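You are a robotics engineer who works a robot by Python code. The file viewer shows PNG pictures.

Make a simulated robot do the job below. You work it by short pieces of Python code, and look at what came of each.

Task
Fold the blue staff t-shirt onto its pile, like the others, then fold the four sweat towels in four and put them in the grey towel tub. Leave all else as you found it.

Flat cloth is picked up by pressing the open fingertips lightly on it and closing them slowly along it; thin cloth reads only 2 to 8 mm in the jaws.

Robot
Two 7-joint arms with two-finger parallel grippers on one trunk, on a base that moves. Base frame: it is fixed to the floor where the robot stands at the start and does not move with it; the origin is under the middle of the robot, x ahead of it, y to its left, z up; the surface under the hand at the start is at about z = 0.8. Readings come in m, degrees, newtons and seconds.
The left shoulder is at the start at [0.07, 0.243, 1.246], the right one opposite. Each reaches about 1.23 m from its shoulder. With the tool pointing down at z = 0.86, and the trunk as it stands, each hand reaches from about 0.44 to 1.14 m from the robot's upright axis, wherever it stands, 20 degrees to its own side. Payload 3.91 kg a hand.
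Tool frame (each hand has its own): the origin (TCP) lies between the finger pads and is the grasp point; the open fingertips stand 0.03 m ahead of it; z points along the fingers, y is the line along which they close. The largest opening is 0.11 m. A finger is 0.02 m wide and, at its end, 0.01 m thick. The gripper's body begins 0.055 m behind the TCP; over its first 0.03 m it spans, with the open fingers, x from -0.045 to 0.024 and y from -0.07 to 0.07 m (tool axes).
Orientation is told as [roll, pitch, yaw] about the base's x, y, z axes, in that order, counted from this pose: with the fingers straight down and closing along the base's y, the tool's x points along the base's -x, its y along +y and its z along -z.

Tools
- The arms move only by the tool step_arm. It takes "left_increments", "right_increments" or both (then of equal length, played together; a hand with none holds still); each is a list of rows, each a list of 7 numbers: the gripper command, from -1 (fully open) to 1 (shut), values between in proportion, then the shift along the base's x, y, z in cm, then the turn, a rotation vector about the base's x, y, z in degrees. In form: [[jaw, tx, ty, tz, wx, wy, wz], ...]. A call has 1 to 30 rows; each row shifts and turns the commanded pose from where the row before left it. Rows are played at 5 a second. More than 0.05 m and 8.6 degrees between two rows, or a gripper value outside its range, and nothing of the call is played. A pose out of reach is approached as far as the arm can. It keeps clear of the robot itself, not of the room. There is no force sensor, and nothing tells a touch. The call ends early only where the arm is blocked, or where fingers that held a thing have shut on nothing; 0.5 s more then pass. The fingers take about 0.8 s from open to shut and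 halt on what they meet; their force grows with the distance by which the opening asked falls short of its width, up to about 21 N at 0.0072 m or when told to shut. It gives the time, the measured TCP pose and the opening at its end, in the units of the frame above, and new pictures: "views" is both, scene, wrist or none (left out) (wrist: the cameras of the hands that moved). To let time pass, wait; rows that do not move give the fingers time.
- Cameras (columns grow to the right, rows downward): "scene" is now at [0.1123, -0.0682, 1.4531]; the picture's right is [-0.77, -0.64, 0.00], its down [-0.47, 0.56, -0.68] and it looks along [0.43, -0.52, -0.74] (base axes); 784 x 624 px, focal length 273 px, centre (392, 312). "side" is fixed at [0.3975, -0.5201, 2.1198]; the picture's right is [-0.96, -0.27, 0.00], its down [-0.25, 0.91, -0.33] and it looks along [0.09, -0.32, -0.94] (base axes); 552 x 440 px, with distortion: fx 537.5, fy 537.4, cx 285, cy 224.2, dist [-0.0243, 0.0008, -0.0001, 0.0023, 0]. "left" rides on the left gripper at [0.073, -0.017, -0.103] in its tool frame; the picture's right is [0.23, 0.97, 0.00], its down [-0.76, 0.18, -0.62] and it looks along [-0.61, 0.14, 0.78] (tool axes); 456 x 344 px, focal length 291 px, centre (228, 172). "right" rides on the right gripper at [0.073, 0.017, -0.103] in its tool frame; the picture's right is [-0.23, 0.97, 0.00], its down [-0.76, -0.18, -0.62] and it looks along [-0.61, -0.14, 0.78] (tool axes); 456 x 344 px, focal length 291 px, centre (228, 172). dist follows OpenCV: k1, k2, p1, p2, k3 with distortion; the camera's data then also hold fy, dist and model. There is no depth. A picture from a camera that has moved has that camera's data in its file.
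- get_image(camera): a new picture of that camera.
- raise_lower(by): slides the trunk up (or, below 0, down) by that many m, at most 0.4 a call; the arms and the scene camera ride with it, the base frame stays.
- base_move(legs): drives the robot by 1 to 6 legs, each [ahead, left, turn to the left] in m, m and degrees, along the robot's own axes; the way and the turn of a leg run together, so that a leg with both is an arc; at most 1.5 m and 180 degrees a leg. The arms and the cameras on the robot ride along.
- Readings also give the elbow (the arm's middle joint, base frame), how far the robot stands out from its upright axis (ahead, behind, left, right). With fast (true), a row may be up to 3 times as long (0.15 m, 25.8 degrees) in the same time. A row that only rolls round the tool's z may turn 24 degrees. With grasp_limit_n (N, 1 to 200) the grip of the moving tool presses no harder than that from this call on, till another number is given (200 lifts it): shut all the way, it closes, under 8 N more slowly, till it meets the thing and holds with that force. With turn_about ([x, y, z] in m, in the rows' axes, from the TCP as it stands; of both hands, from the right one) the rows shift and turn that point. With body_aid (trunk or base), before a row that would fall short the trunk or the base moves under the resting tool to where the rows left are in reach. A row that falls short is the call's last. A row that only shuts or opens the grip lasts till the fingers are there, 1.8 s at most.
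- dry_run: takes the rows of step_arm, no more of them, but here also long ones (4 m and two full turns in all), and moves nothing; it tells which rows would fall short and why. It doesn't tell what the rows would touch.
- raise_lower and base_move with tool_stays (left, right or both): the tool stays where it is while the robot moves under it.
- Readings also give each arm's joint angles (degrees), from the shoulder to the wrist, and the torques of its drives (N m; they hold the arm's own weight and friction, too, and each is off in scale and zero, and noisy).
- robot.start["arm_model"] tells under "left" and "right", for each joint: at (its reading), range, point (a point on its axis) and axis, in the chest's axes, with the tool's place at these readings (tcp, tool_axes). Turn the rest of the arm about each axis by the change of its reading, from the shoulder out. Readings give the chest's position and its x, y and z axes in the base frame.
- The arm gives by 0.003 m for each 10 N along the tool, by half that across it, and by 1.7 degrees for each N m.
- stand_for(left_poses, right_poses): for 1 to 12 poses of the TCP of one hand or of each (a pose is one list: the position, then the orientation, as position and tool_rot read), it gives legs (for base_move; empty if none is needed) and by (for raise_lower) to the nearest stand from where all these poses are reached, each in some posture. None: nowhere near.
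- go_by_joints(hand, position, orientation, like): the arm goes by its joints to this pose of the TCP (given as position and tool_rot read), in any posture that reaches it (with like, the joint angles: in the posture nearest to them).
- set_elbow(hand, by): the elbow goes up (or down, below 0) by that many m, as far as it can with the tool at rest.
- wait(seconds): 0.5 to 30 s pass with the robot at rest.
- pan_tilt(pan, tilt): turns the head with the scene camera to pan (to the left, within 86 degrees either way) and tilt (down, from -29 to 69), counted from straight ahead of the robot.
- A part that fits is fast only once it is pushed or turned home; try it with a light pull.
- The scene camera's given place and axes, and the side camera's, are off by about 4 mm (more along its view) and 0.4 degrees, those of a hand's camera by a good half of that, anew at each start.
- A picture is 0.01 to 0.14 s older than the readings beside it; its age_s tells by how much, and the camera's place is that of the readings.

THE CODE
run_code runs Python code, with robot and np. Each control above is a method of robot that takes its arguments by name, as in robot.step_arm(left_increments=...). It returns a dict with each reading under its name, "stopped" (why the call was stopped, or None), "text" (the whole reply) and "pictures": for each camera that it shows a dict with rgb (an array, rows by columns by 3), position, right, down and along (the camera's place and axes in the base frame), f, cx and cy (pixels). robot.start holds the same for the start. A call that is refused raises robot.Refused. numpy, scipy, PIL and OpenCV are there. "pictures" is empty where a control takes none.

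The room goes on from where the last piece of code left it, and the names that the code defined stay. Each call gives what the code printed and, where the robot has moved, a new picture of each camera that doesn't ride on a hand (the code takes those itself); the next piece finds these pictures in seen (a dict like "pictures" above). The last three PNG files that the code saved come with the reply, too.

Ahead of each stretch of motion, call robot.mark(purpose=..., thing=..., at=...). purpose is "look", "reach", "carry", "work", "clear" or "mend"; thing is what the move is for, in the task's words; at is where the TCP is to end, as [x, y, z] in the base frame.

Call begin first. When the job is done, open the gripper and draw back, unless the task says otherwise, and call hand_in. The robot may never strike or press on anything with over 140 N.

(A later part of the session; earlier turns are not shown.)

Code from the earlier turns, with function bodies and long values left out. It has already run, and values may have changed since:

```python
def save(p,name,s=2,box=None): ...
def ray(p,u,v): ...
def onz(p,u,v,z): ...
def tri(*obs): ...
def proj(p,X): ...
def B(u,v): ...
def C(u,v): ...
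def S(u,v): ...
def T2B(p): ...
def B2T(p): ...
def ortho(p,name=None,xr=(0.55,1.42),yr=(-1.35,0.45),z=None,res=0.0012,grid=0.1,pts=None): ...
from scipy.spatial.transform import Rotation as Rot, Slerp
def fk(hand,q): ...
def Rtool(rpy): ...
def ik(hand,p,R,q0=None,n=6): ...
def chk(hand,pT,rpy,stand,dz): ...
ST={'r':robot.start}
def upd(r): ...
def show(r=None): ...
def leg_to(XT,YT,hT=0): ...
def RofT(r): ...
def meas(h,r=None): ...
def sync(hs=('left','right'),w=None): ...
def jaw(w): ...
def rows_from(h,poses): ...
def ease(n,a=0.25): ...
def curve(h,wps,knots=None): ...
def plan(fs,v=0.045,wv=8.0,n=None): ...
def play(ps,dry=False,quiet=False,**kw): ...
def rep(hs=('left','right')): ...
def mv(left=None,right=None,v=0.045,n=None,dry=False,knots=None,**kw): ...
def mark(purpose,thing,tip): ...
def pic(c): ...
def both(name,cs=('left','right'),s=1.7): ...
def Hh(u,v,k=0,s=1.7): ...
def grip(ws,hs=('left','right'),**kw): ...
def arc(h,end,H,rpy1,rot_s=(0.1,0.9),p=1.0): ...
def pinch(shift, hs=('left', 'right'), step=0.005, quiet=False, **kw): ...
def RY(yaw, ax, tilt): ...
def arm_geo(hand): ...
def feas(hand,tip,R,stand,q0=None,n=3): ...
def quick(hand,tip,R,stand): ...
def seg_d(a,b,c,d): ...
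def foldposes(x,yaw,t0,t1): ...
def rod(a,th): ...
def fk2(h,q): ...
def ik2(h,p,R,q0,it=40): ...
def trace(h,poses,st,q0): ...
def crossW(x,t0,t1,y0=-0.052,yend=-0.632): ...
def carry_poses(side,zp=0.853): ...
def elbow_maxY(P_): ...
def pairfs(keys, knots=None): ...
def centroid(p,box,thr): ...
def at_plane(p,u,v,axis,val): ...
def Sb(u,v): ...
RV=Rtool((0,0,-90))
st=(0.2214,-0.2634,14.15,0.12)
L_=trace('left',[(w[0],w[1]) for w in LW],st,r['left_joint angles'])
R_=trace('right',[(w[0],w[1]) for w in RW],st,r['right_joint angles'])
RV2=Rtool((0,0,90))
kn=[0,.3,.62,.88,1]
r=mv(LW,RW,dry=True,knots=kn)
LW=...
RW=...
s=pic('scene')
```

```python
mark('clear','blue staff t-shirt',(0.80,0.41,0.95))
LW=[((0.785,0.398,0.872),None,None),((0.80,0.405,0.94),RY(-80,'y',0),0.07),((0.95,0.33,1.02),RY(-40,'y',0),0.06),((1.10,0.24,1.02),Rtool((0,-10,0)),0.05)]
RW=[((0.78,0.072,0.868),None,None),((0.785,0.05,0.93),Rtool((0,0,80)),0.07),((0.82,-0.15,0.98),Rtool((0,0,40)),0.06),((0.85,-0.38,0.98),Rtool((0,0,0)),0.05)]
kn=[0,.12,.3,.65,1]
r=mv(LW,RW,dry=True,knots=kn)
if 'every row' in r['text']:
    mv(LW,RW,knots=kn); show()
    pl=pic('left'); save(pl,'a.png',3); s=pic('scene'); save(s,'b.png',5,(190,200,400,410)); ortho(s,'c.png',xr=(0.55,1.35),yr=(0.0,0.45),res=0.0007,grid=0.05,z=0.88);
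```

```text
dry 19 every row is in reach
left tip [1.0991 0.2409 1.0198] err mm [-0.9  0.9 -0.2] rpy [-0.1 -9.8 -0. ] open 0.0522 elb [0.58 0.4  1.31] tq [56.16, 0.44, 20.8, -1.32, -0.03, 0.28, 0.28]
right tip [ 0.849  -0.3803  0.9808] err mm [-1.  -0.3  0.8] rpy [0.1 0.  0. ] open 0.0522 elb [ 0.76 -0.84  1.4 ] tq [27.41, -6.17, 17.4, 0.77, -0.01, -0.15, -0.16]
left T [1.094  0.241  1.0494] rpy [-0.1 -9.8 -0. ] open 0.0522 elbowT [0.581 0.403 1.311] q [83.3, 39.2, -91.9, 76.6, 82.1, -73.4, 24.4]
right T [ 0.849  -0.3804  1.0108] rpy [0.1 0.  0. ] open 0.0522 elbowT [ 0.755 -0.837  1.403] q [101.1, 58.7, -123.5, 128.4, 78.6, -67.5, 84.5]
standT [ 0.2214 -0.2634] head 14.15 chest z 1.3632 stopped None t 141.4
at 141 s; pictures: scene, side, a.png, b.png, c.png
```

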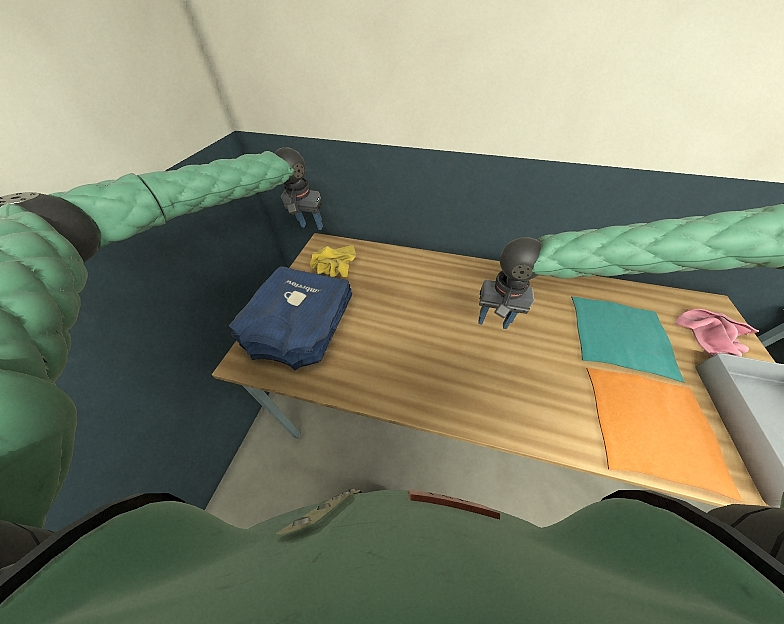

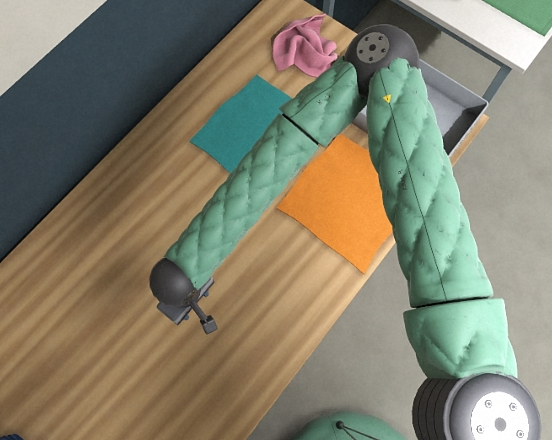

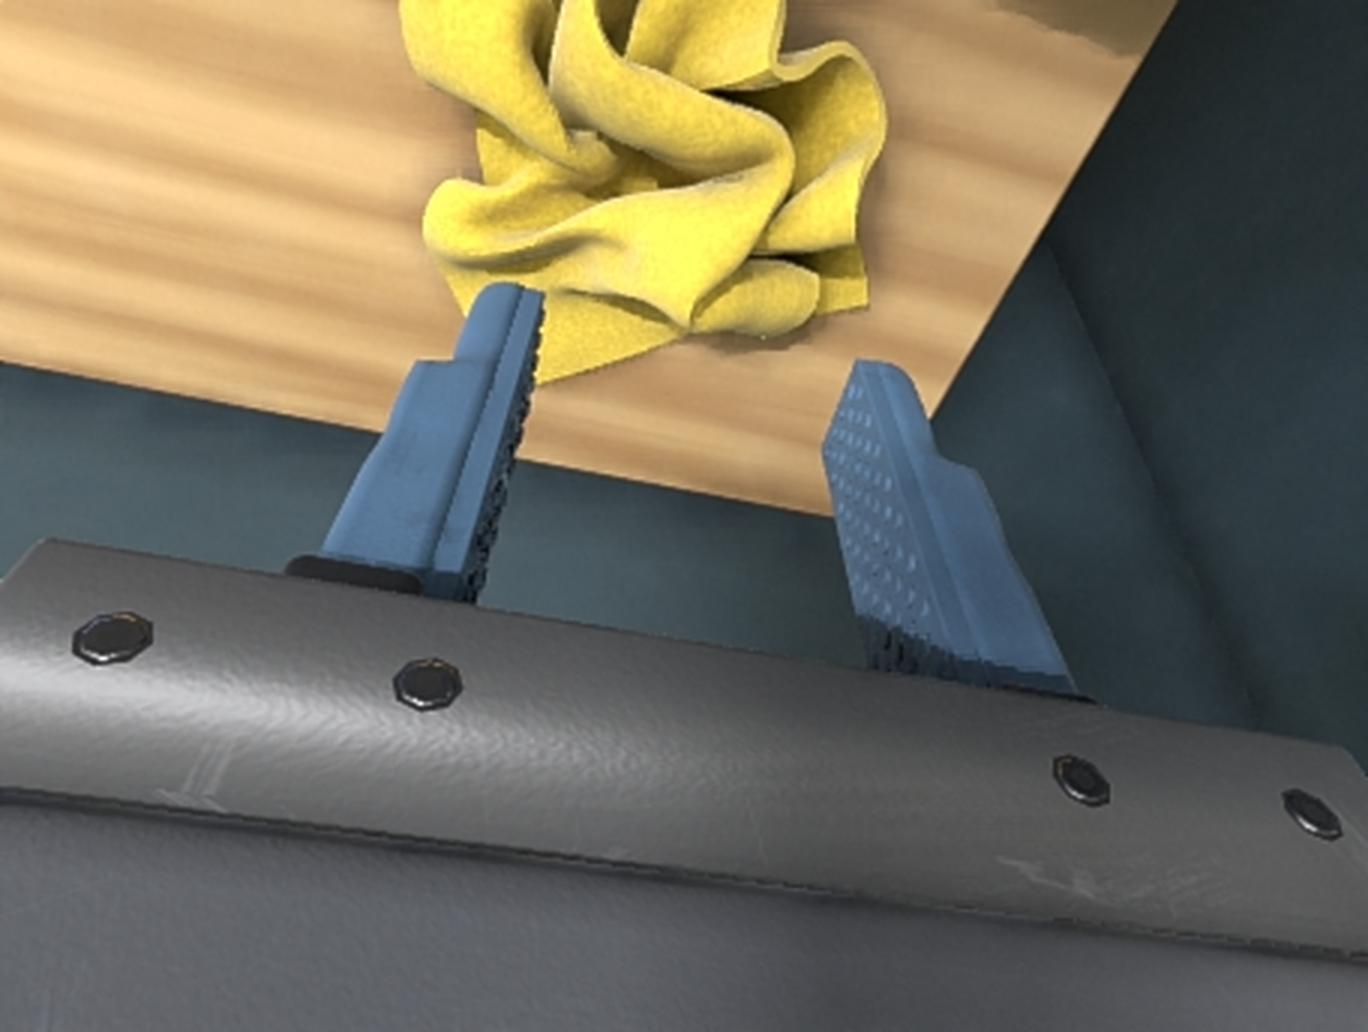

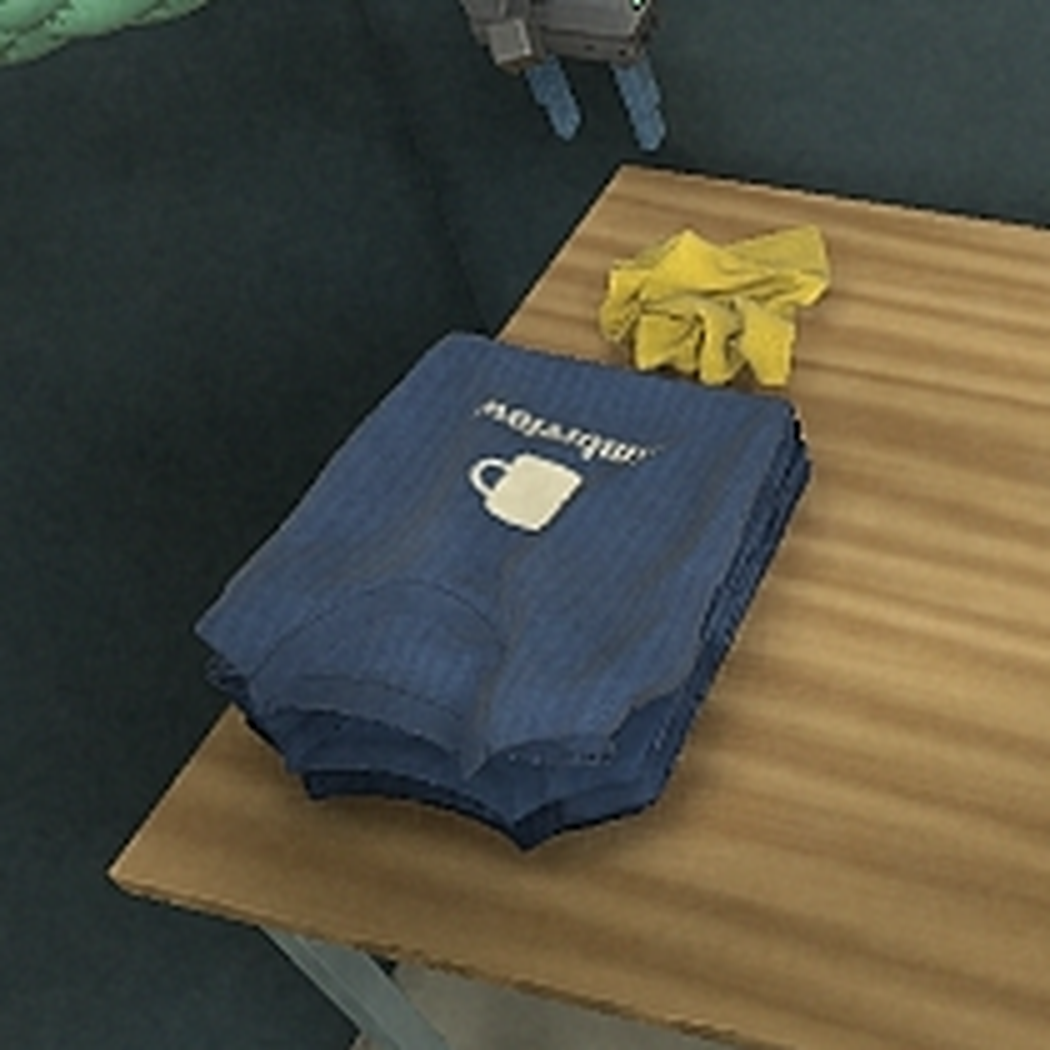

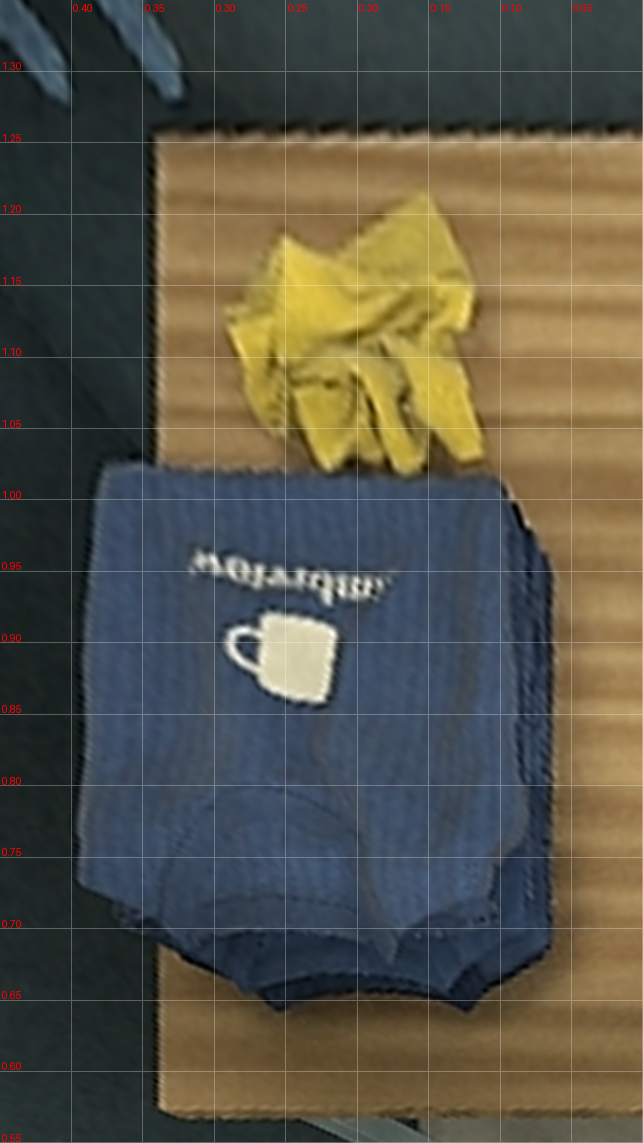

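```python
PY1=pl; SY=s
for n_,uv in(('A',(520,388)),('B',(867,305))): print(n_,B2T(onz(pl,uv[0]/3-.5,uv[1]/3-.5,0.804)).round(3))
for z in(0.81,0.83,0.85): print('C',B2T(onz(s,*Sb(638,368),z)).round(3),B2T(onz(pl,783/3,0,z)).round(3))
mark('reach','yellow sweat towel',(1.09,0.26,0.83))
mv([((1.085,0.25,0.93),(0,0,0),0.05)],v=0.03)
pl=pic('left'); save(pl,'a.png',3); ortho(pl,'b.png',xr=(1.0,1.35),yr=(0.08,0.40),res=0.0004,grid=0.02,z=0.83);
```

```text
A [1.299 0.194 0.804]
B [1.21  0.342 0.804]
C [1.089 0.269 0.81 ] [1.1   0.268 0.81 ]
C [1.07  0.256 0.83 ] [1.094 0.265 0.83 ]
C [1.051 0.243 0.85 ] [1.089 0.262 0.85 ]
left tip [1.0846 0.25   0.93  ] err mm [-0.4  0.   0. ] rpy [-0.1 -0.3 -0. ] open 0.0522 elb [0.6  0.38 1.27] tq [59.44, 2.35, 18.36, -0.59, 0.02, -0.12, 0.35]
at 143 s; pictures: scene, side, a.png, b.png
```

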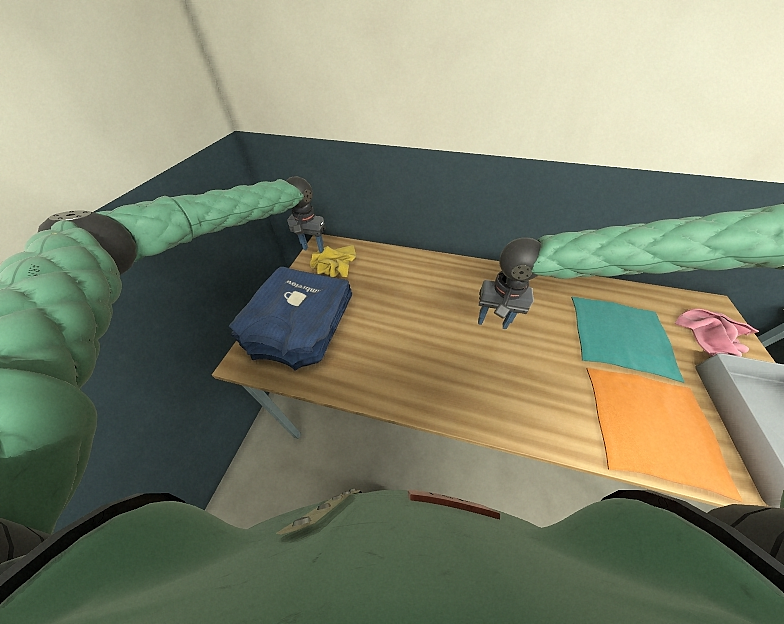

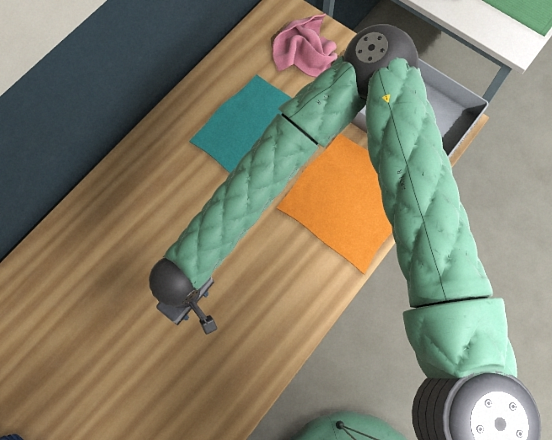

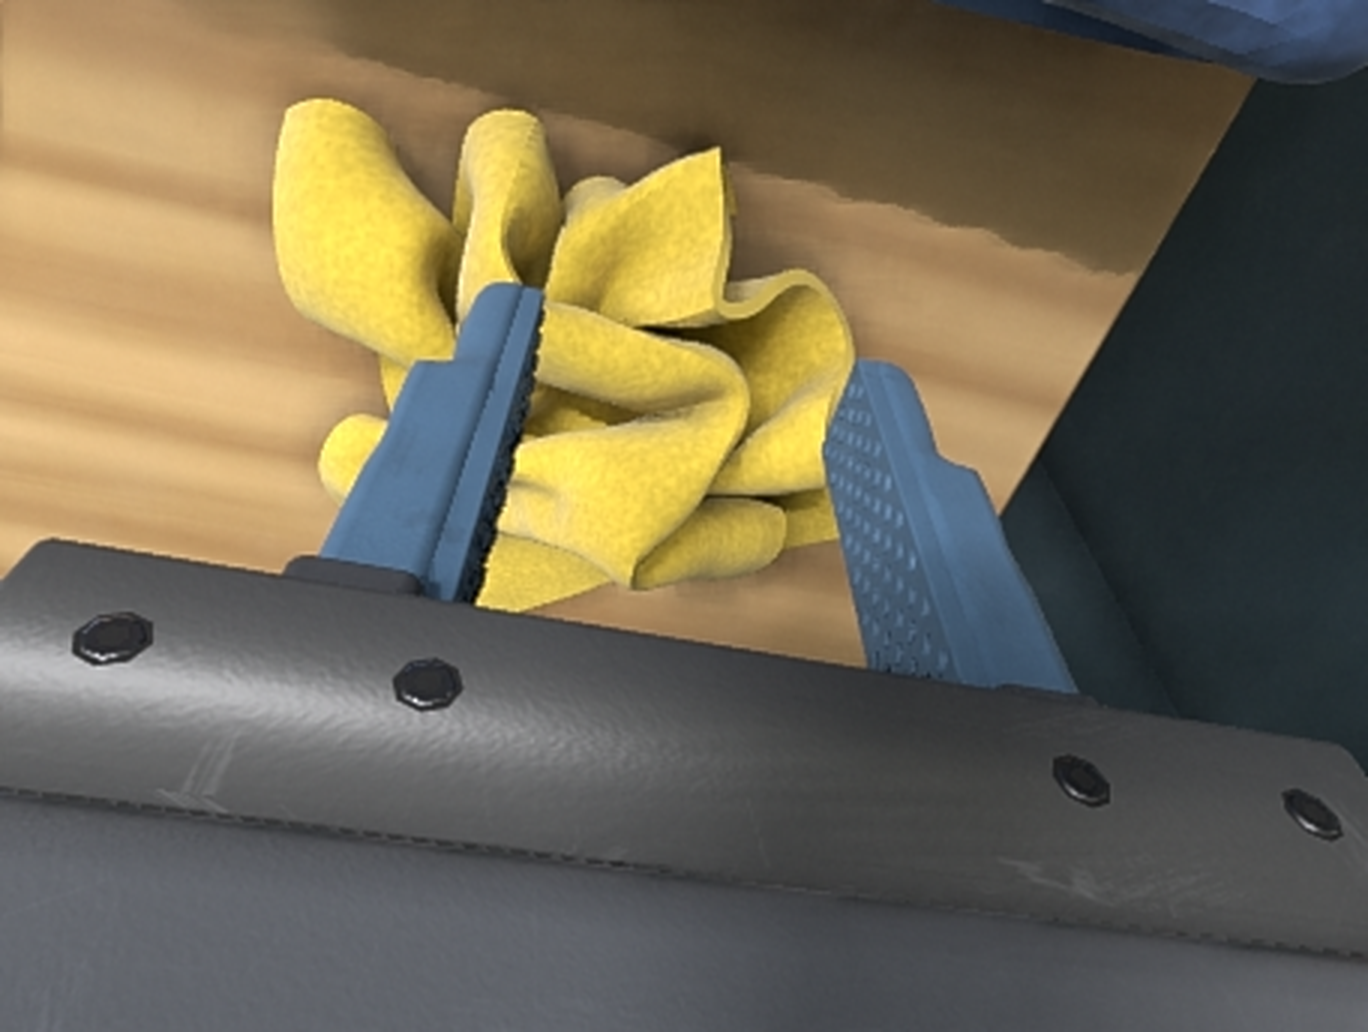

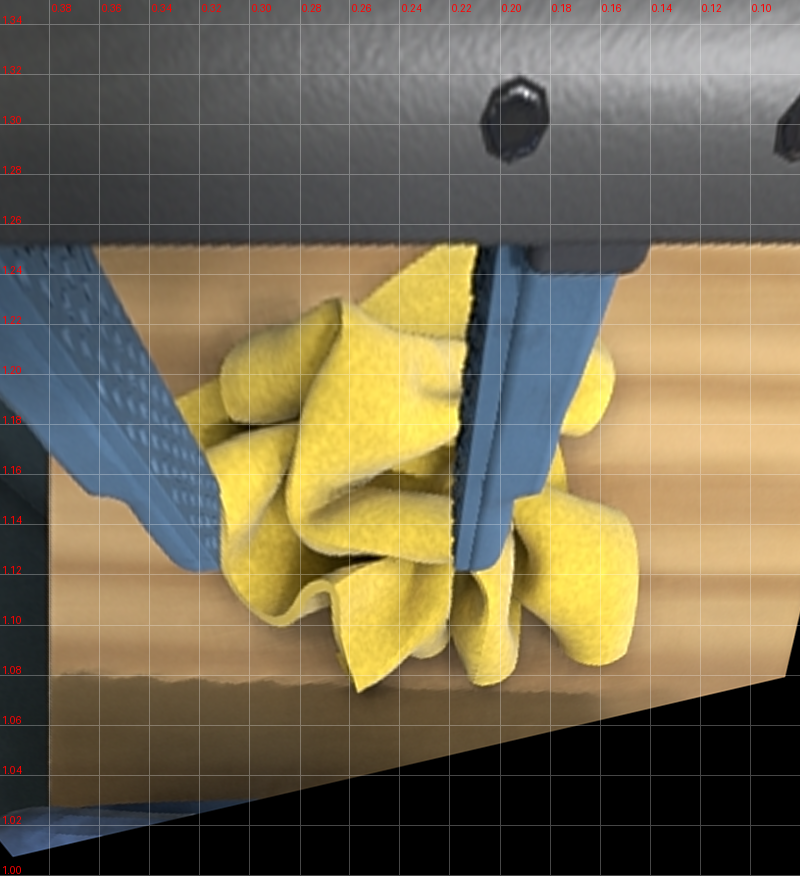

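```python
x,e=tri((pl,720/3-.5,148/3-.5),(SY,*Sb(638,368))); print(B2T(x),e)
x2,e=tri((pl,720/3-.5,312/3-.5),(PY1,778/3-.5,72/3-.5)); print(B2T(x2),e)
print([B2T(onz(pl,720/3-.5,148/3-.5,z)).round(3) for z in(0.81,0.82,0.83)],B2T(onz(pl,735/3-.5,213/3-.5,0.806)).round(3))
mv([((1.088,0.262,0.86),None,0.042)],v=0.025)
pl=pic('left'); save(pl,'a.png',3)
```

```text
[1.07376069 0.25799589 0.82659583] [0.0006, 0.0006]
[1.10887378 0.266384   0.84781447] [0.0005, 0.0005]
[array([1.079, 0.259, 0.81 ]), array([1.076, 0.258, 0.82 ]), array([1.073, 0.257, 0.83 ])] [1.096 0.268 0.806]
left tip [1.0873 0.2625 0.8598] err mm [-0.7  0.5 -0.2] rpy [-0.  -0.1 -0. ] open 0.0432 elb [0.61 0.36 1.24] tq [59.85, 2.6, 17.16, -0.38, 0.01, 0.14, 0.4]
at 145 s; pictures: scene, side, a.png
```

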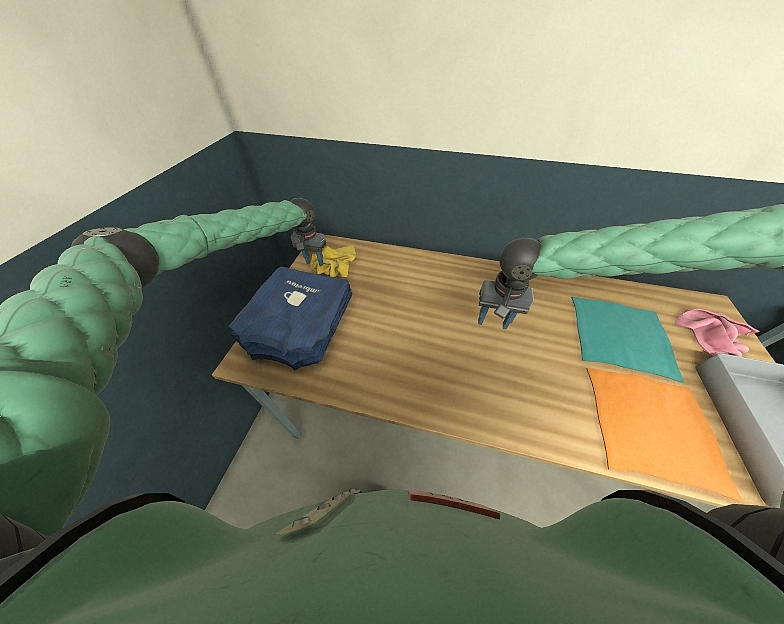

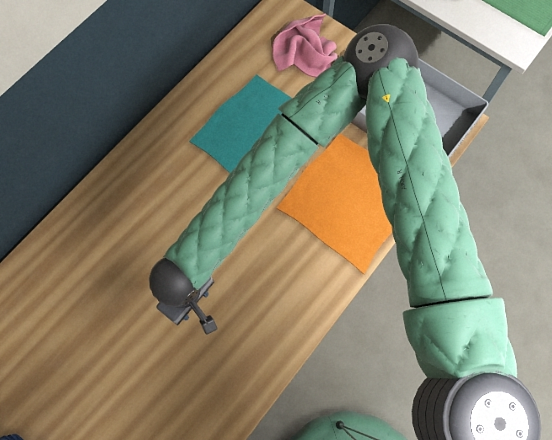

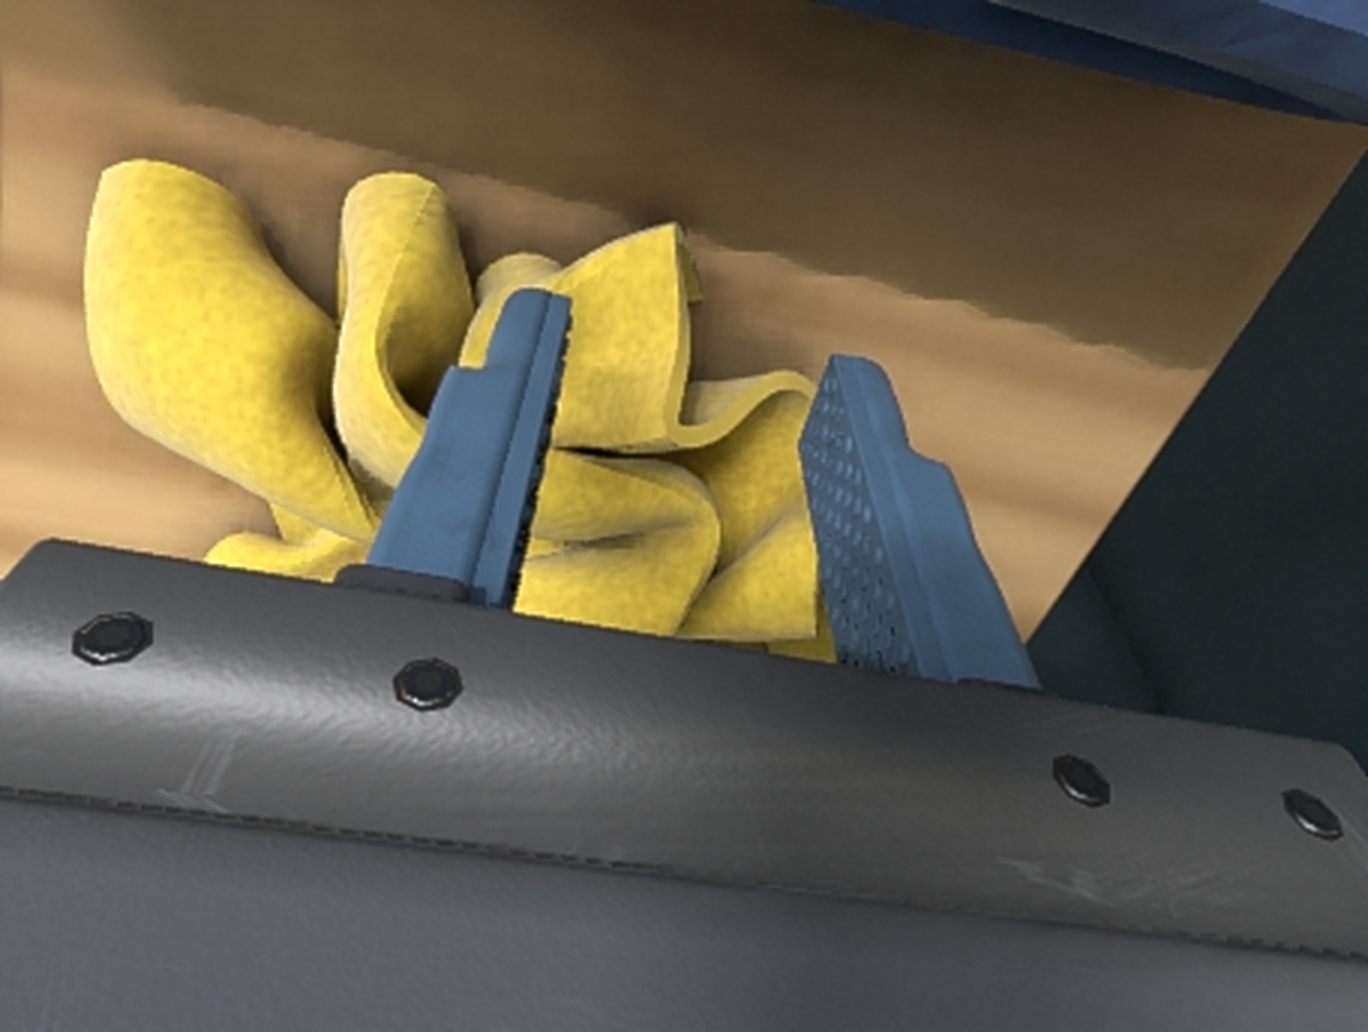

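```python
mark('work','yellow sweat towel',(1.085,0.261,0.809))
mv([((1.085,0.261,0.809),None,0.038)],v=0.02)
pinch({},hs=('left',),step=0.008)
pl=pic('left'); save(pl,'a.png',3)
```

```text
left tip [1.085  0.2618 0.8093] err mm [-0.   0.8  0.3] rpy [ 0.  0. -0.] open 0.0371 elb [0.61 0.35 1.22] tq [58.92, 3.3, 15.92, -1.5, -0.23, -0.17, 0.28]
left tip [1.0847 0.262  0.8093] err mm [-0.3  1.   0.3] rpy [ 0.1  0.  -0. ] open 0.0026 elb [0.61 0.35 1.22] tq [59.0, 4.35, 16.91, -0.32, -0.09, -0.02, 0.4]
at 148 s; pictures: scene, side, a.png
```

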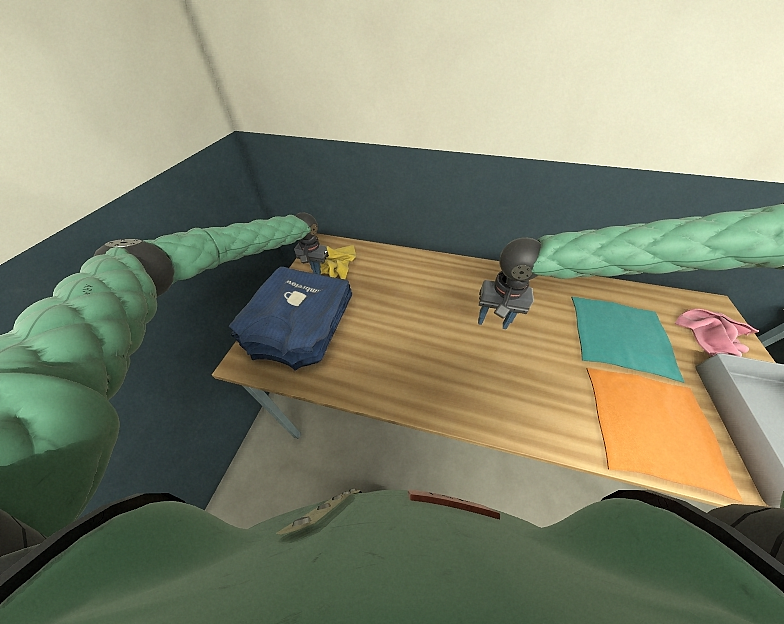

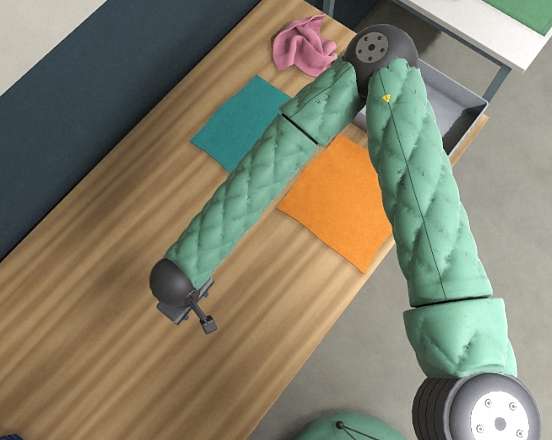

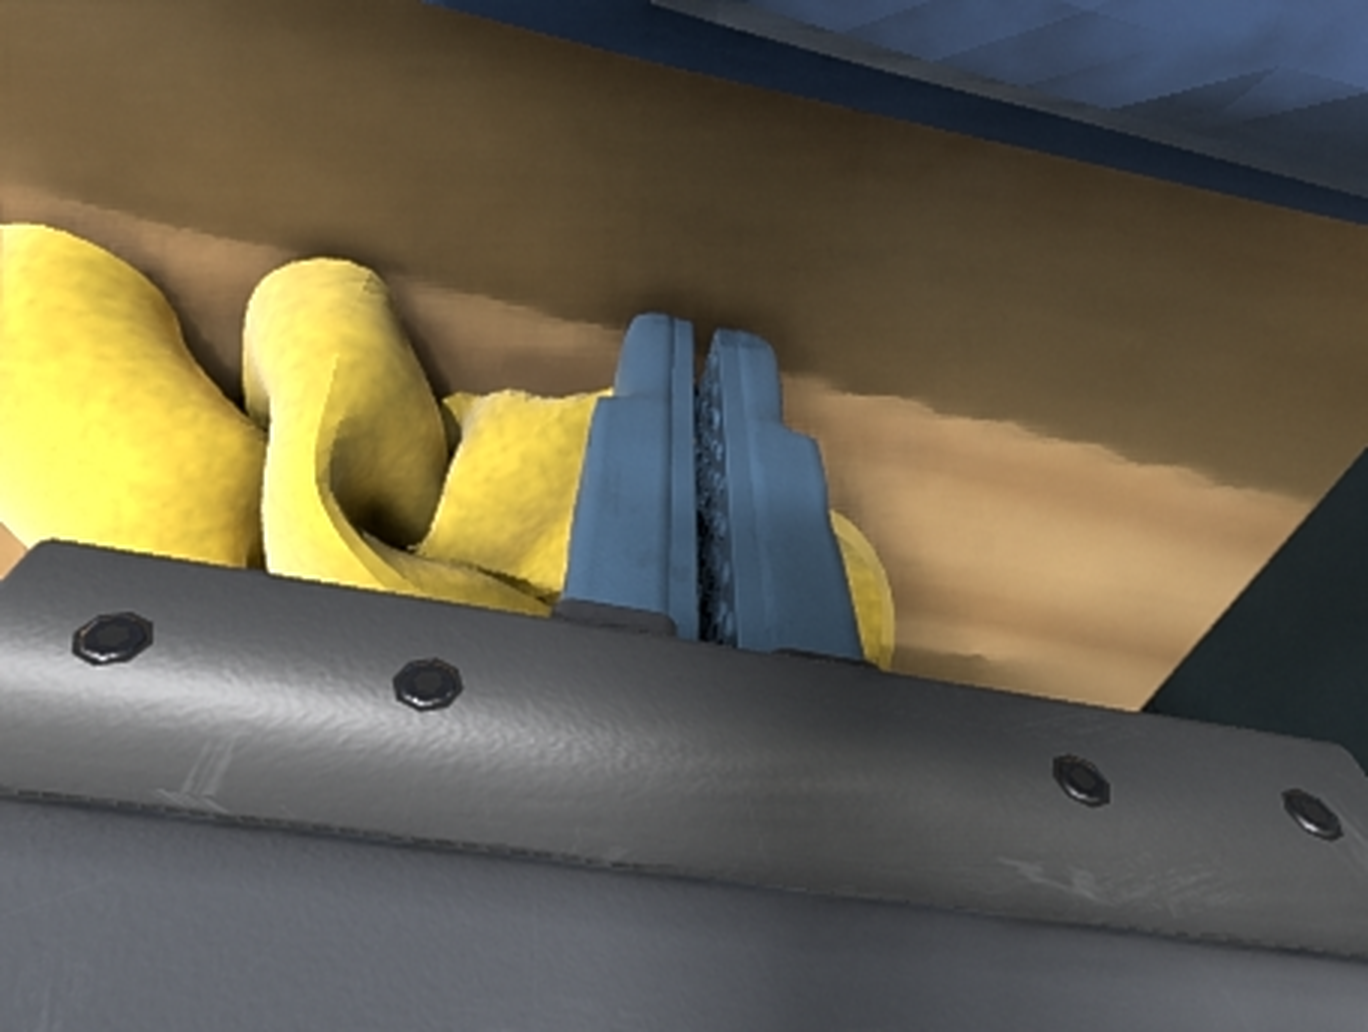

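```python
mark('carry','yellow sweat towel',(0.95,-0.2,1.2))
mv([((1.09,0.25,0.92),None,None)],v=0.025)
pl=pic('left'); save(pl,'a.png',3); s=pic('scene'); save(s,'b.png',6,(260,190,400,310))
```

```text
left tip [1.0899 0.2503 0.9207] err mm [-0.1  0.3  0.7] rpy [ 0.1  0.  -0. ] open 0.0026 elb [0.61 0.37 1.27] tq [57.33, 1.5, 19.06, -1.5, 0.01, -0.18, 0.26]
at 150 s; pictures: scene, side, a.png, b.png
```

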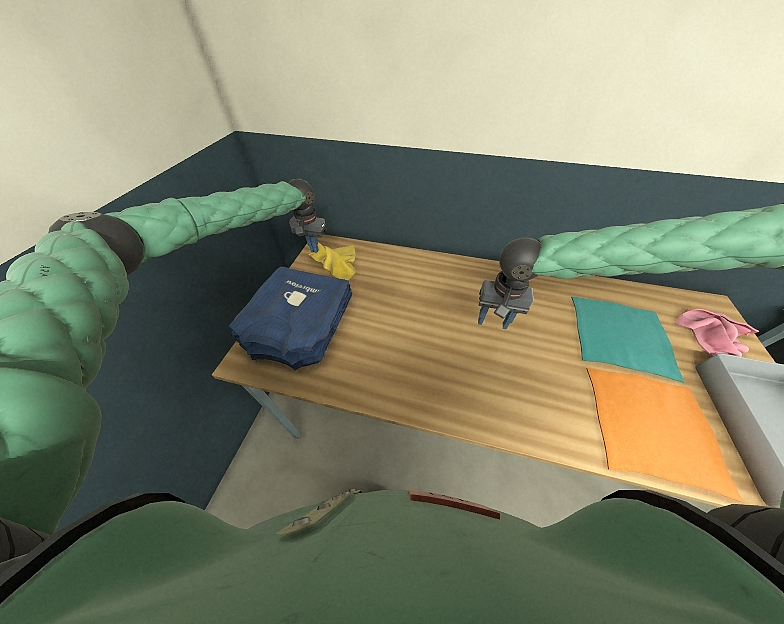

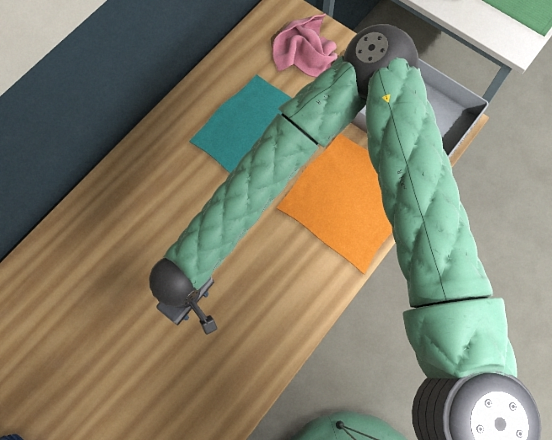

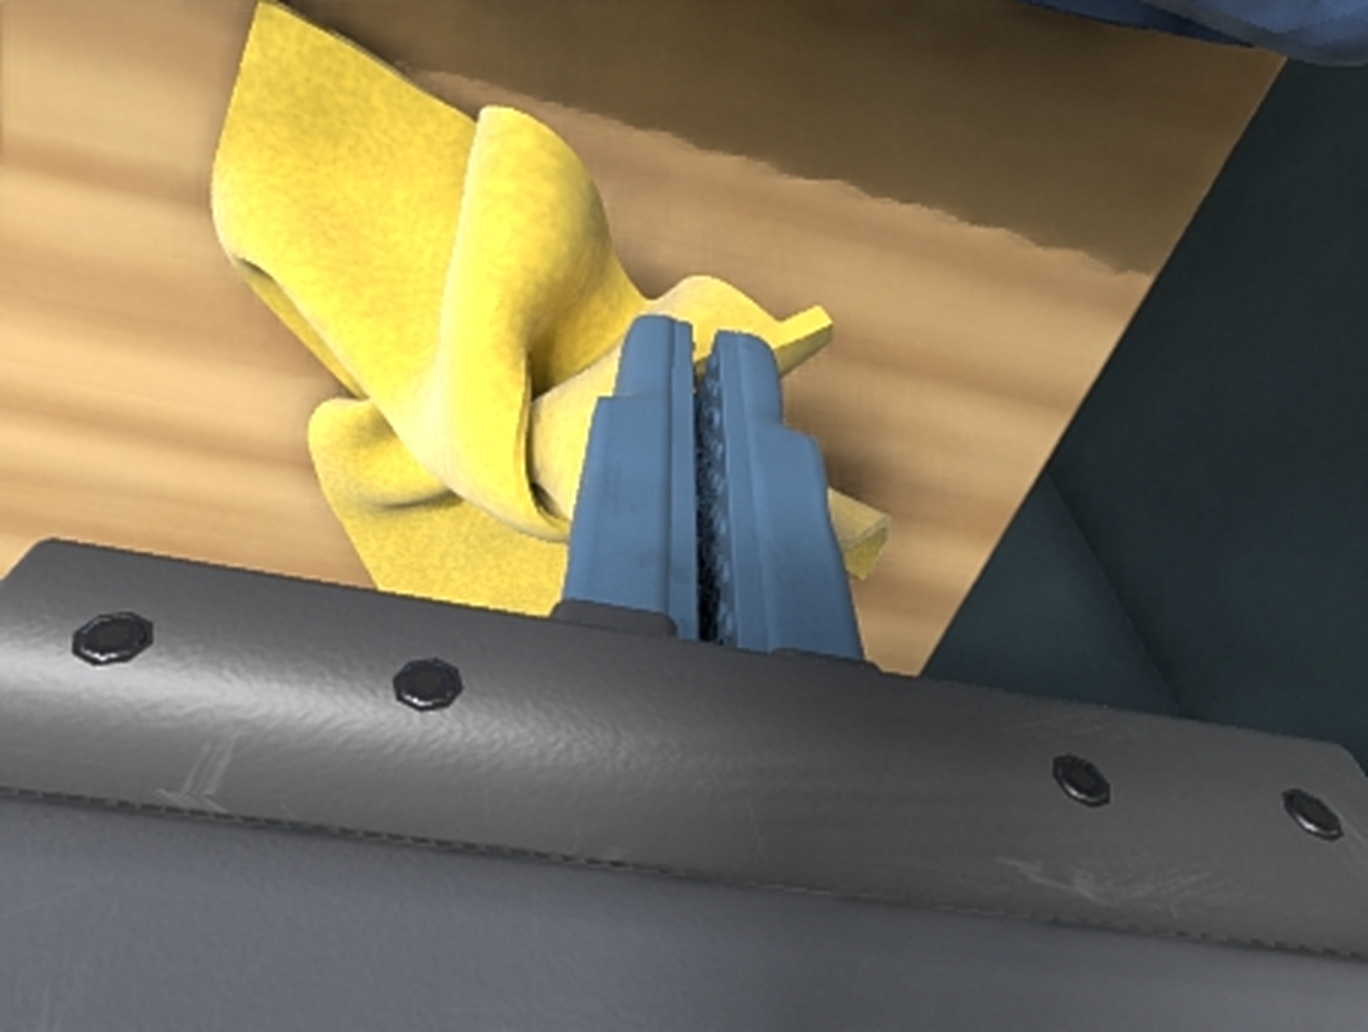

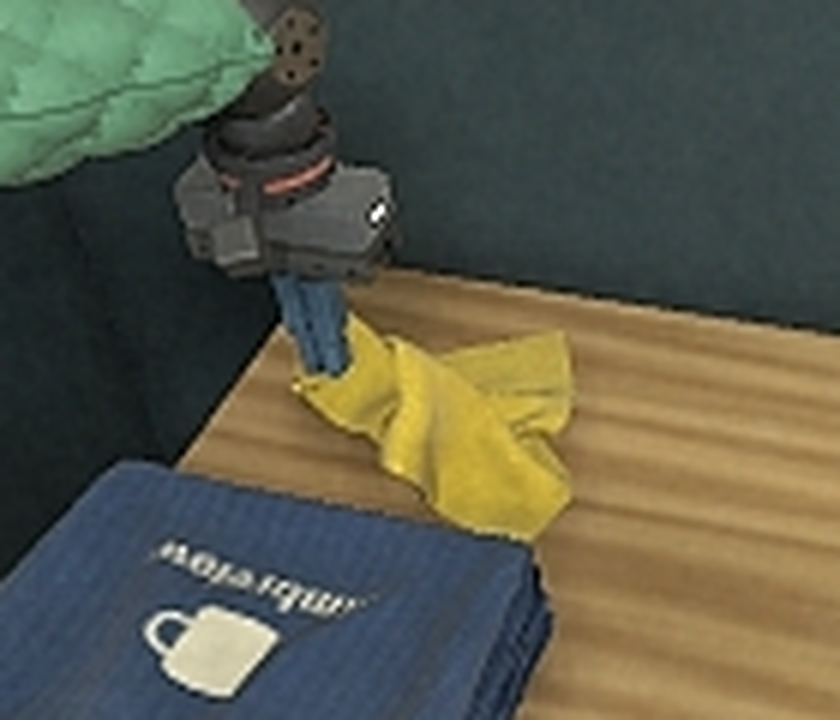

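```python
LW=[((1.10,0.20,1.05),(0,-5,0),None),((1.06,0.12,1.19),(0,-15,0),None),((0.95,0.05,1.23),(0,-15,5),None)]
r=mv(LW,dry=True)
if 'every row' in r['text']:
    mv(LW,v=0.035)
    upd(robot.base_move(legs=[leg_to(0.25,-0.66,0)])); show(); sync()
    pl=pic('left'); save(pl,'a.png',3); s=pic('scene'); save(s,'b.png',5,(200,150,420,400))
```

```text
dry 13 every row is in reach
left tip [0.9489 0.051  1.2301] err mm [-1.1  1.   0.1] rpy [ -0.1 -15.    5.3] open 0.0026 elb [0.56 0.42 1.41] tq [47.56, -3.01, 20.68, -3.95, -0.15, 0.18, 0.31]
left T [ 1.024  -0.5407  1.2587] rpy [  0.  -14.9  -9.3] open 0.0026 elbowT [ 0.745 -0.084  1.408] q [95.9, 42.8, -87.8, 110.4, 82.9, -86.4, 59.0]
right T [ 0.8265 -0.934   1.0105] rpy [  0.    0.  -14.6] open 0.0522 elbowT [ 0.623 -1.352  1.403] q [101.0, 58.4, -123.4, 128.3, 78.7, -67.5, 84.6]
standT [ 0.2493 -0.6612] head -0.45 chest z 1.363 stopped None t 158.3
at 159 s; pictures: scene, side, a.png, b.png
```

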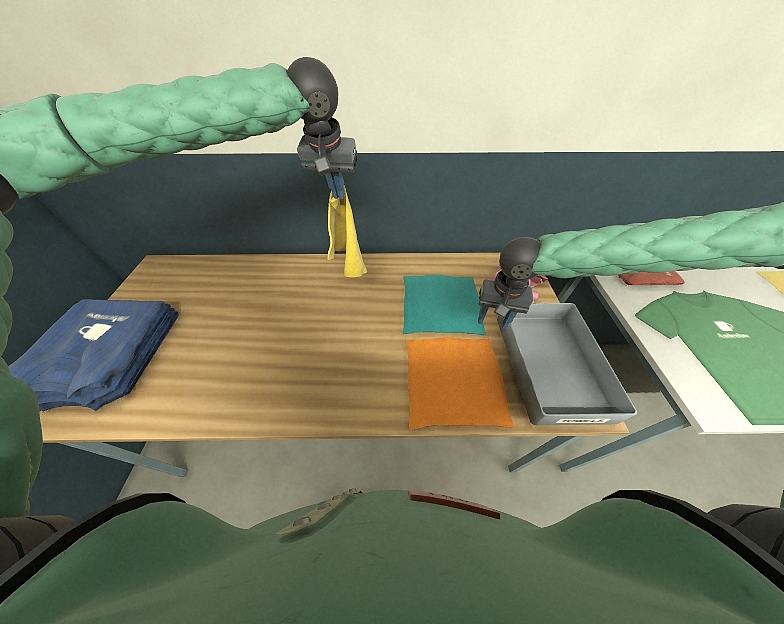

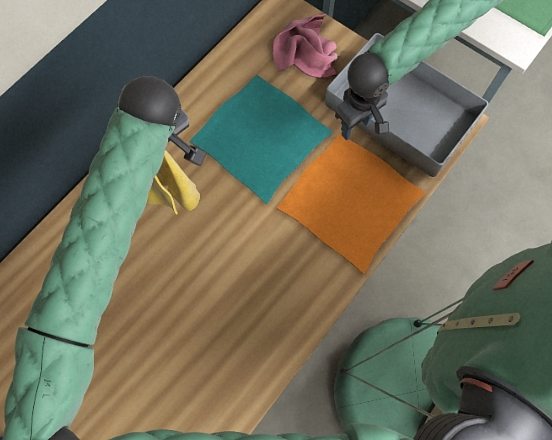

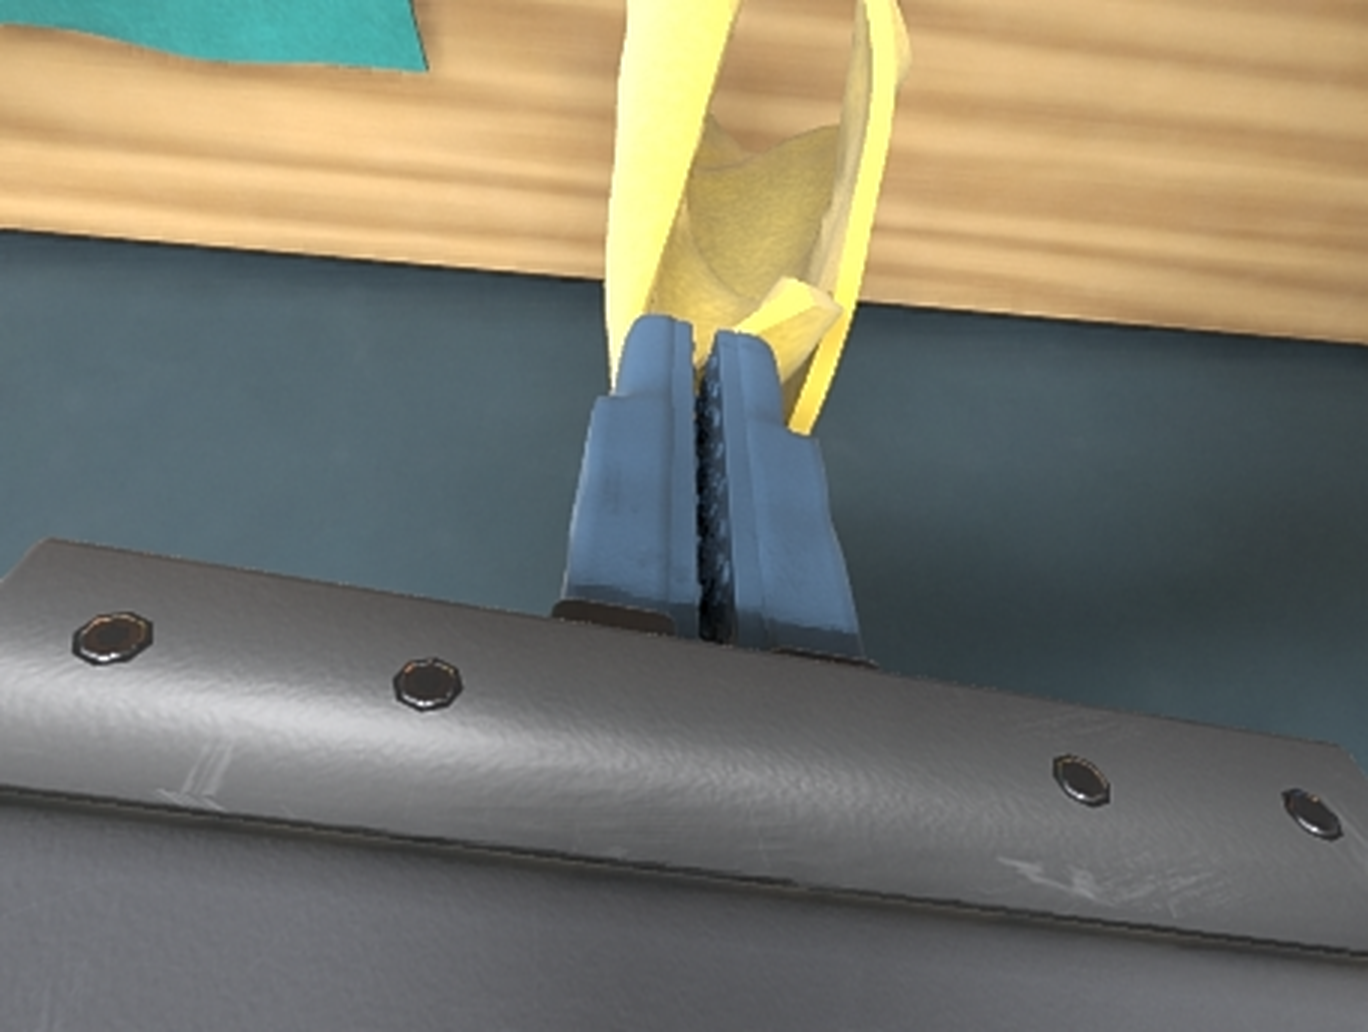

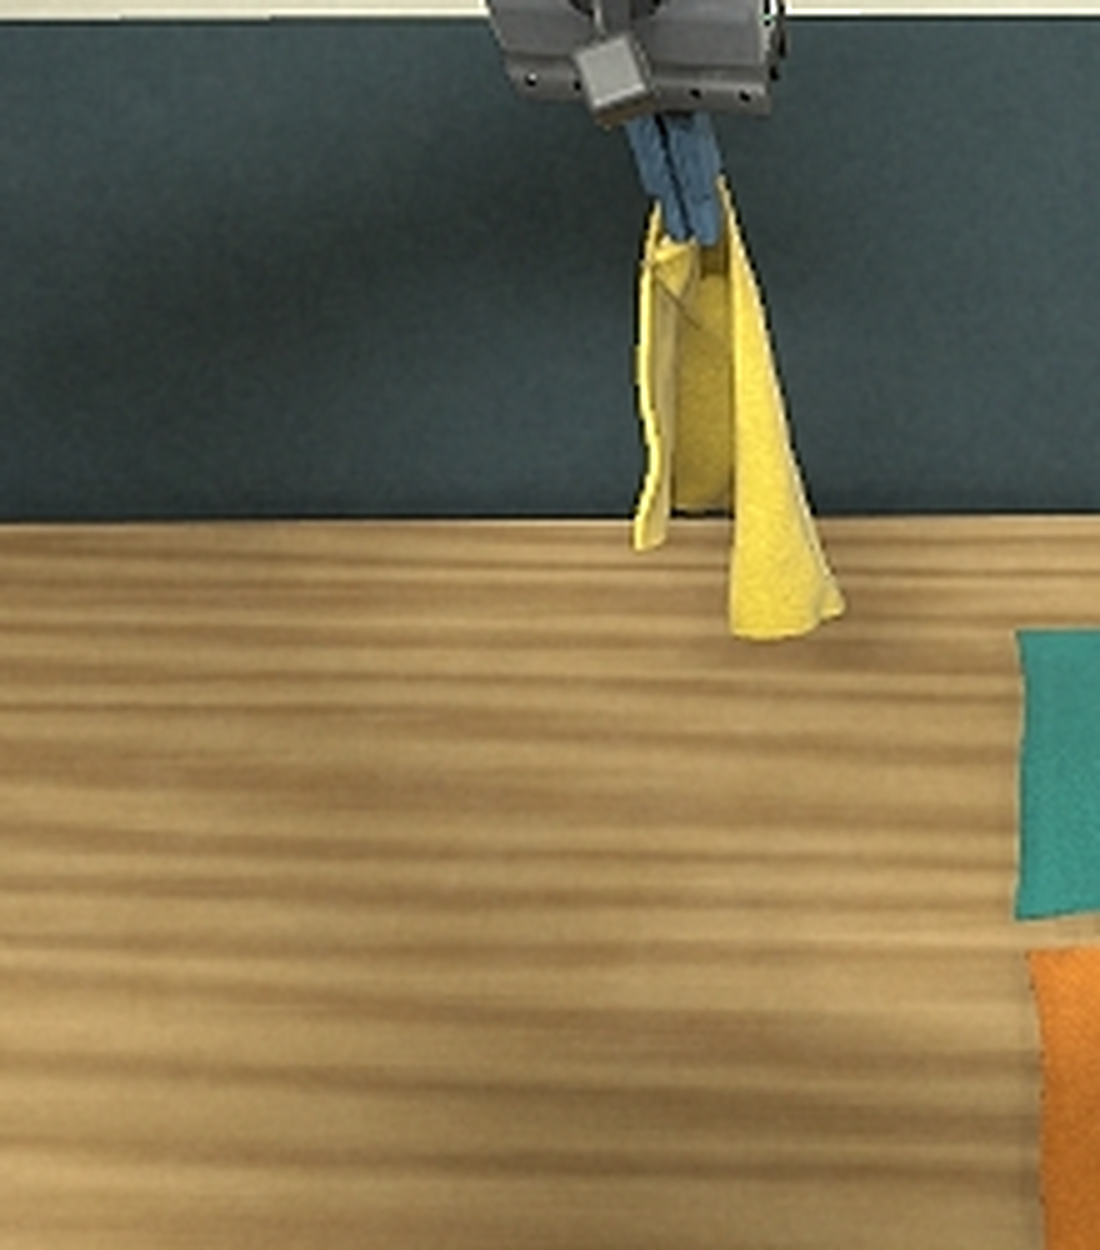

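```python
def RD(yaw,pitch): return Rot.from_euler('z',yaw,degrees=True).as_matrix()@Rtool((0,pitch,0))
mark('work','yellow sweat towel',(1.09,-0.30,0.83))
LW=[((0.86,-0.57,1.21),RD(18,0),None),((0.775,-0.575,1.165),RD(27,8),None),((0.83,-0.525,1.11),RD(28,14),None),((0.97,-0.40,0.95),RD(28,28),None),((1.06,-0.325,0.85),RD(28,38),None),((1.09,-0.30,0.835),RD(28,40),None)]
kn=[0,.2,.36,.48,.75,.92,1]
r=mv(LW,dry=True,knots=kn)
if 'every row' in r['text']:
    mv(LW,v=0.038,knots=kn)
    pl=pic('left'); save(pl,'a.png',2); ortho(pic('side'),'b.png',xr=(0.6,1.25),yr=(-0.75,-0.1),res=0.0008,grid=0.05); ortho(pic('scene'),'c.png',xr=(0.6,1.25),yr=(-0.75,-0.1),res=0.0008,grid=0.05);
```

```text
dry 28 every row is in reach
left tip [ 1.0897 -0.302   0.8355] err mm [-0.3 -2.   0.5] rpy [ 0.1 39.9 28.2] open 0.0026 elb [ 0.75 -0.13  1.2 ] tq [56.35, 6.56, 15.02, -0.56, 0.39, -0.59, 0.24]
at 168 s; pictures: scene, side, a.png, b.png, c.png
```

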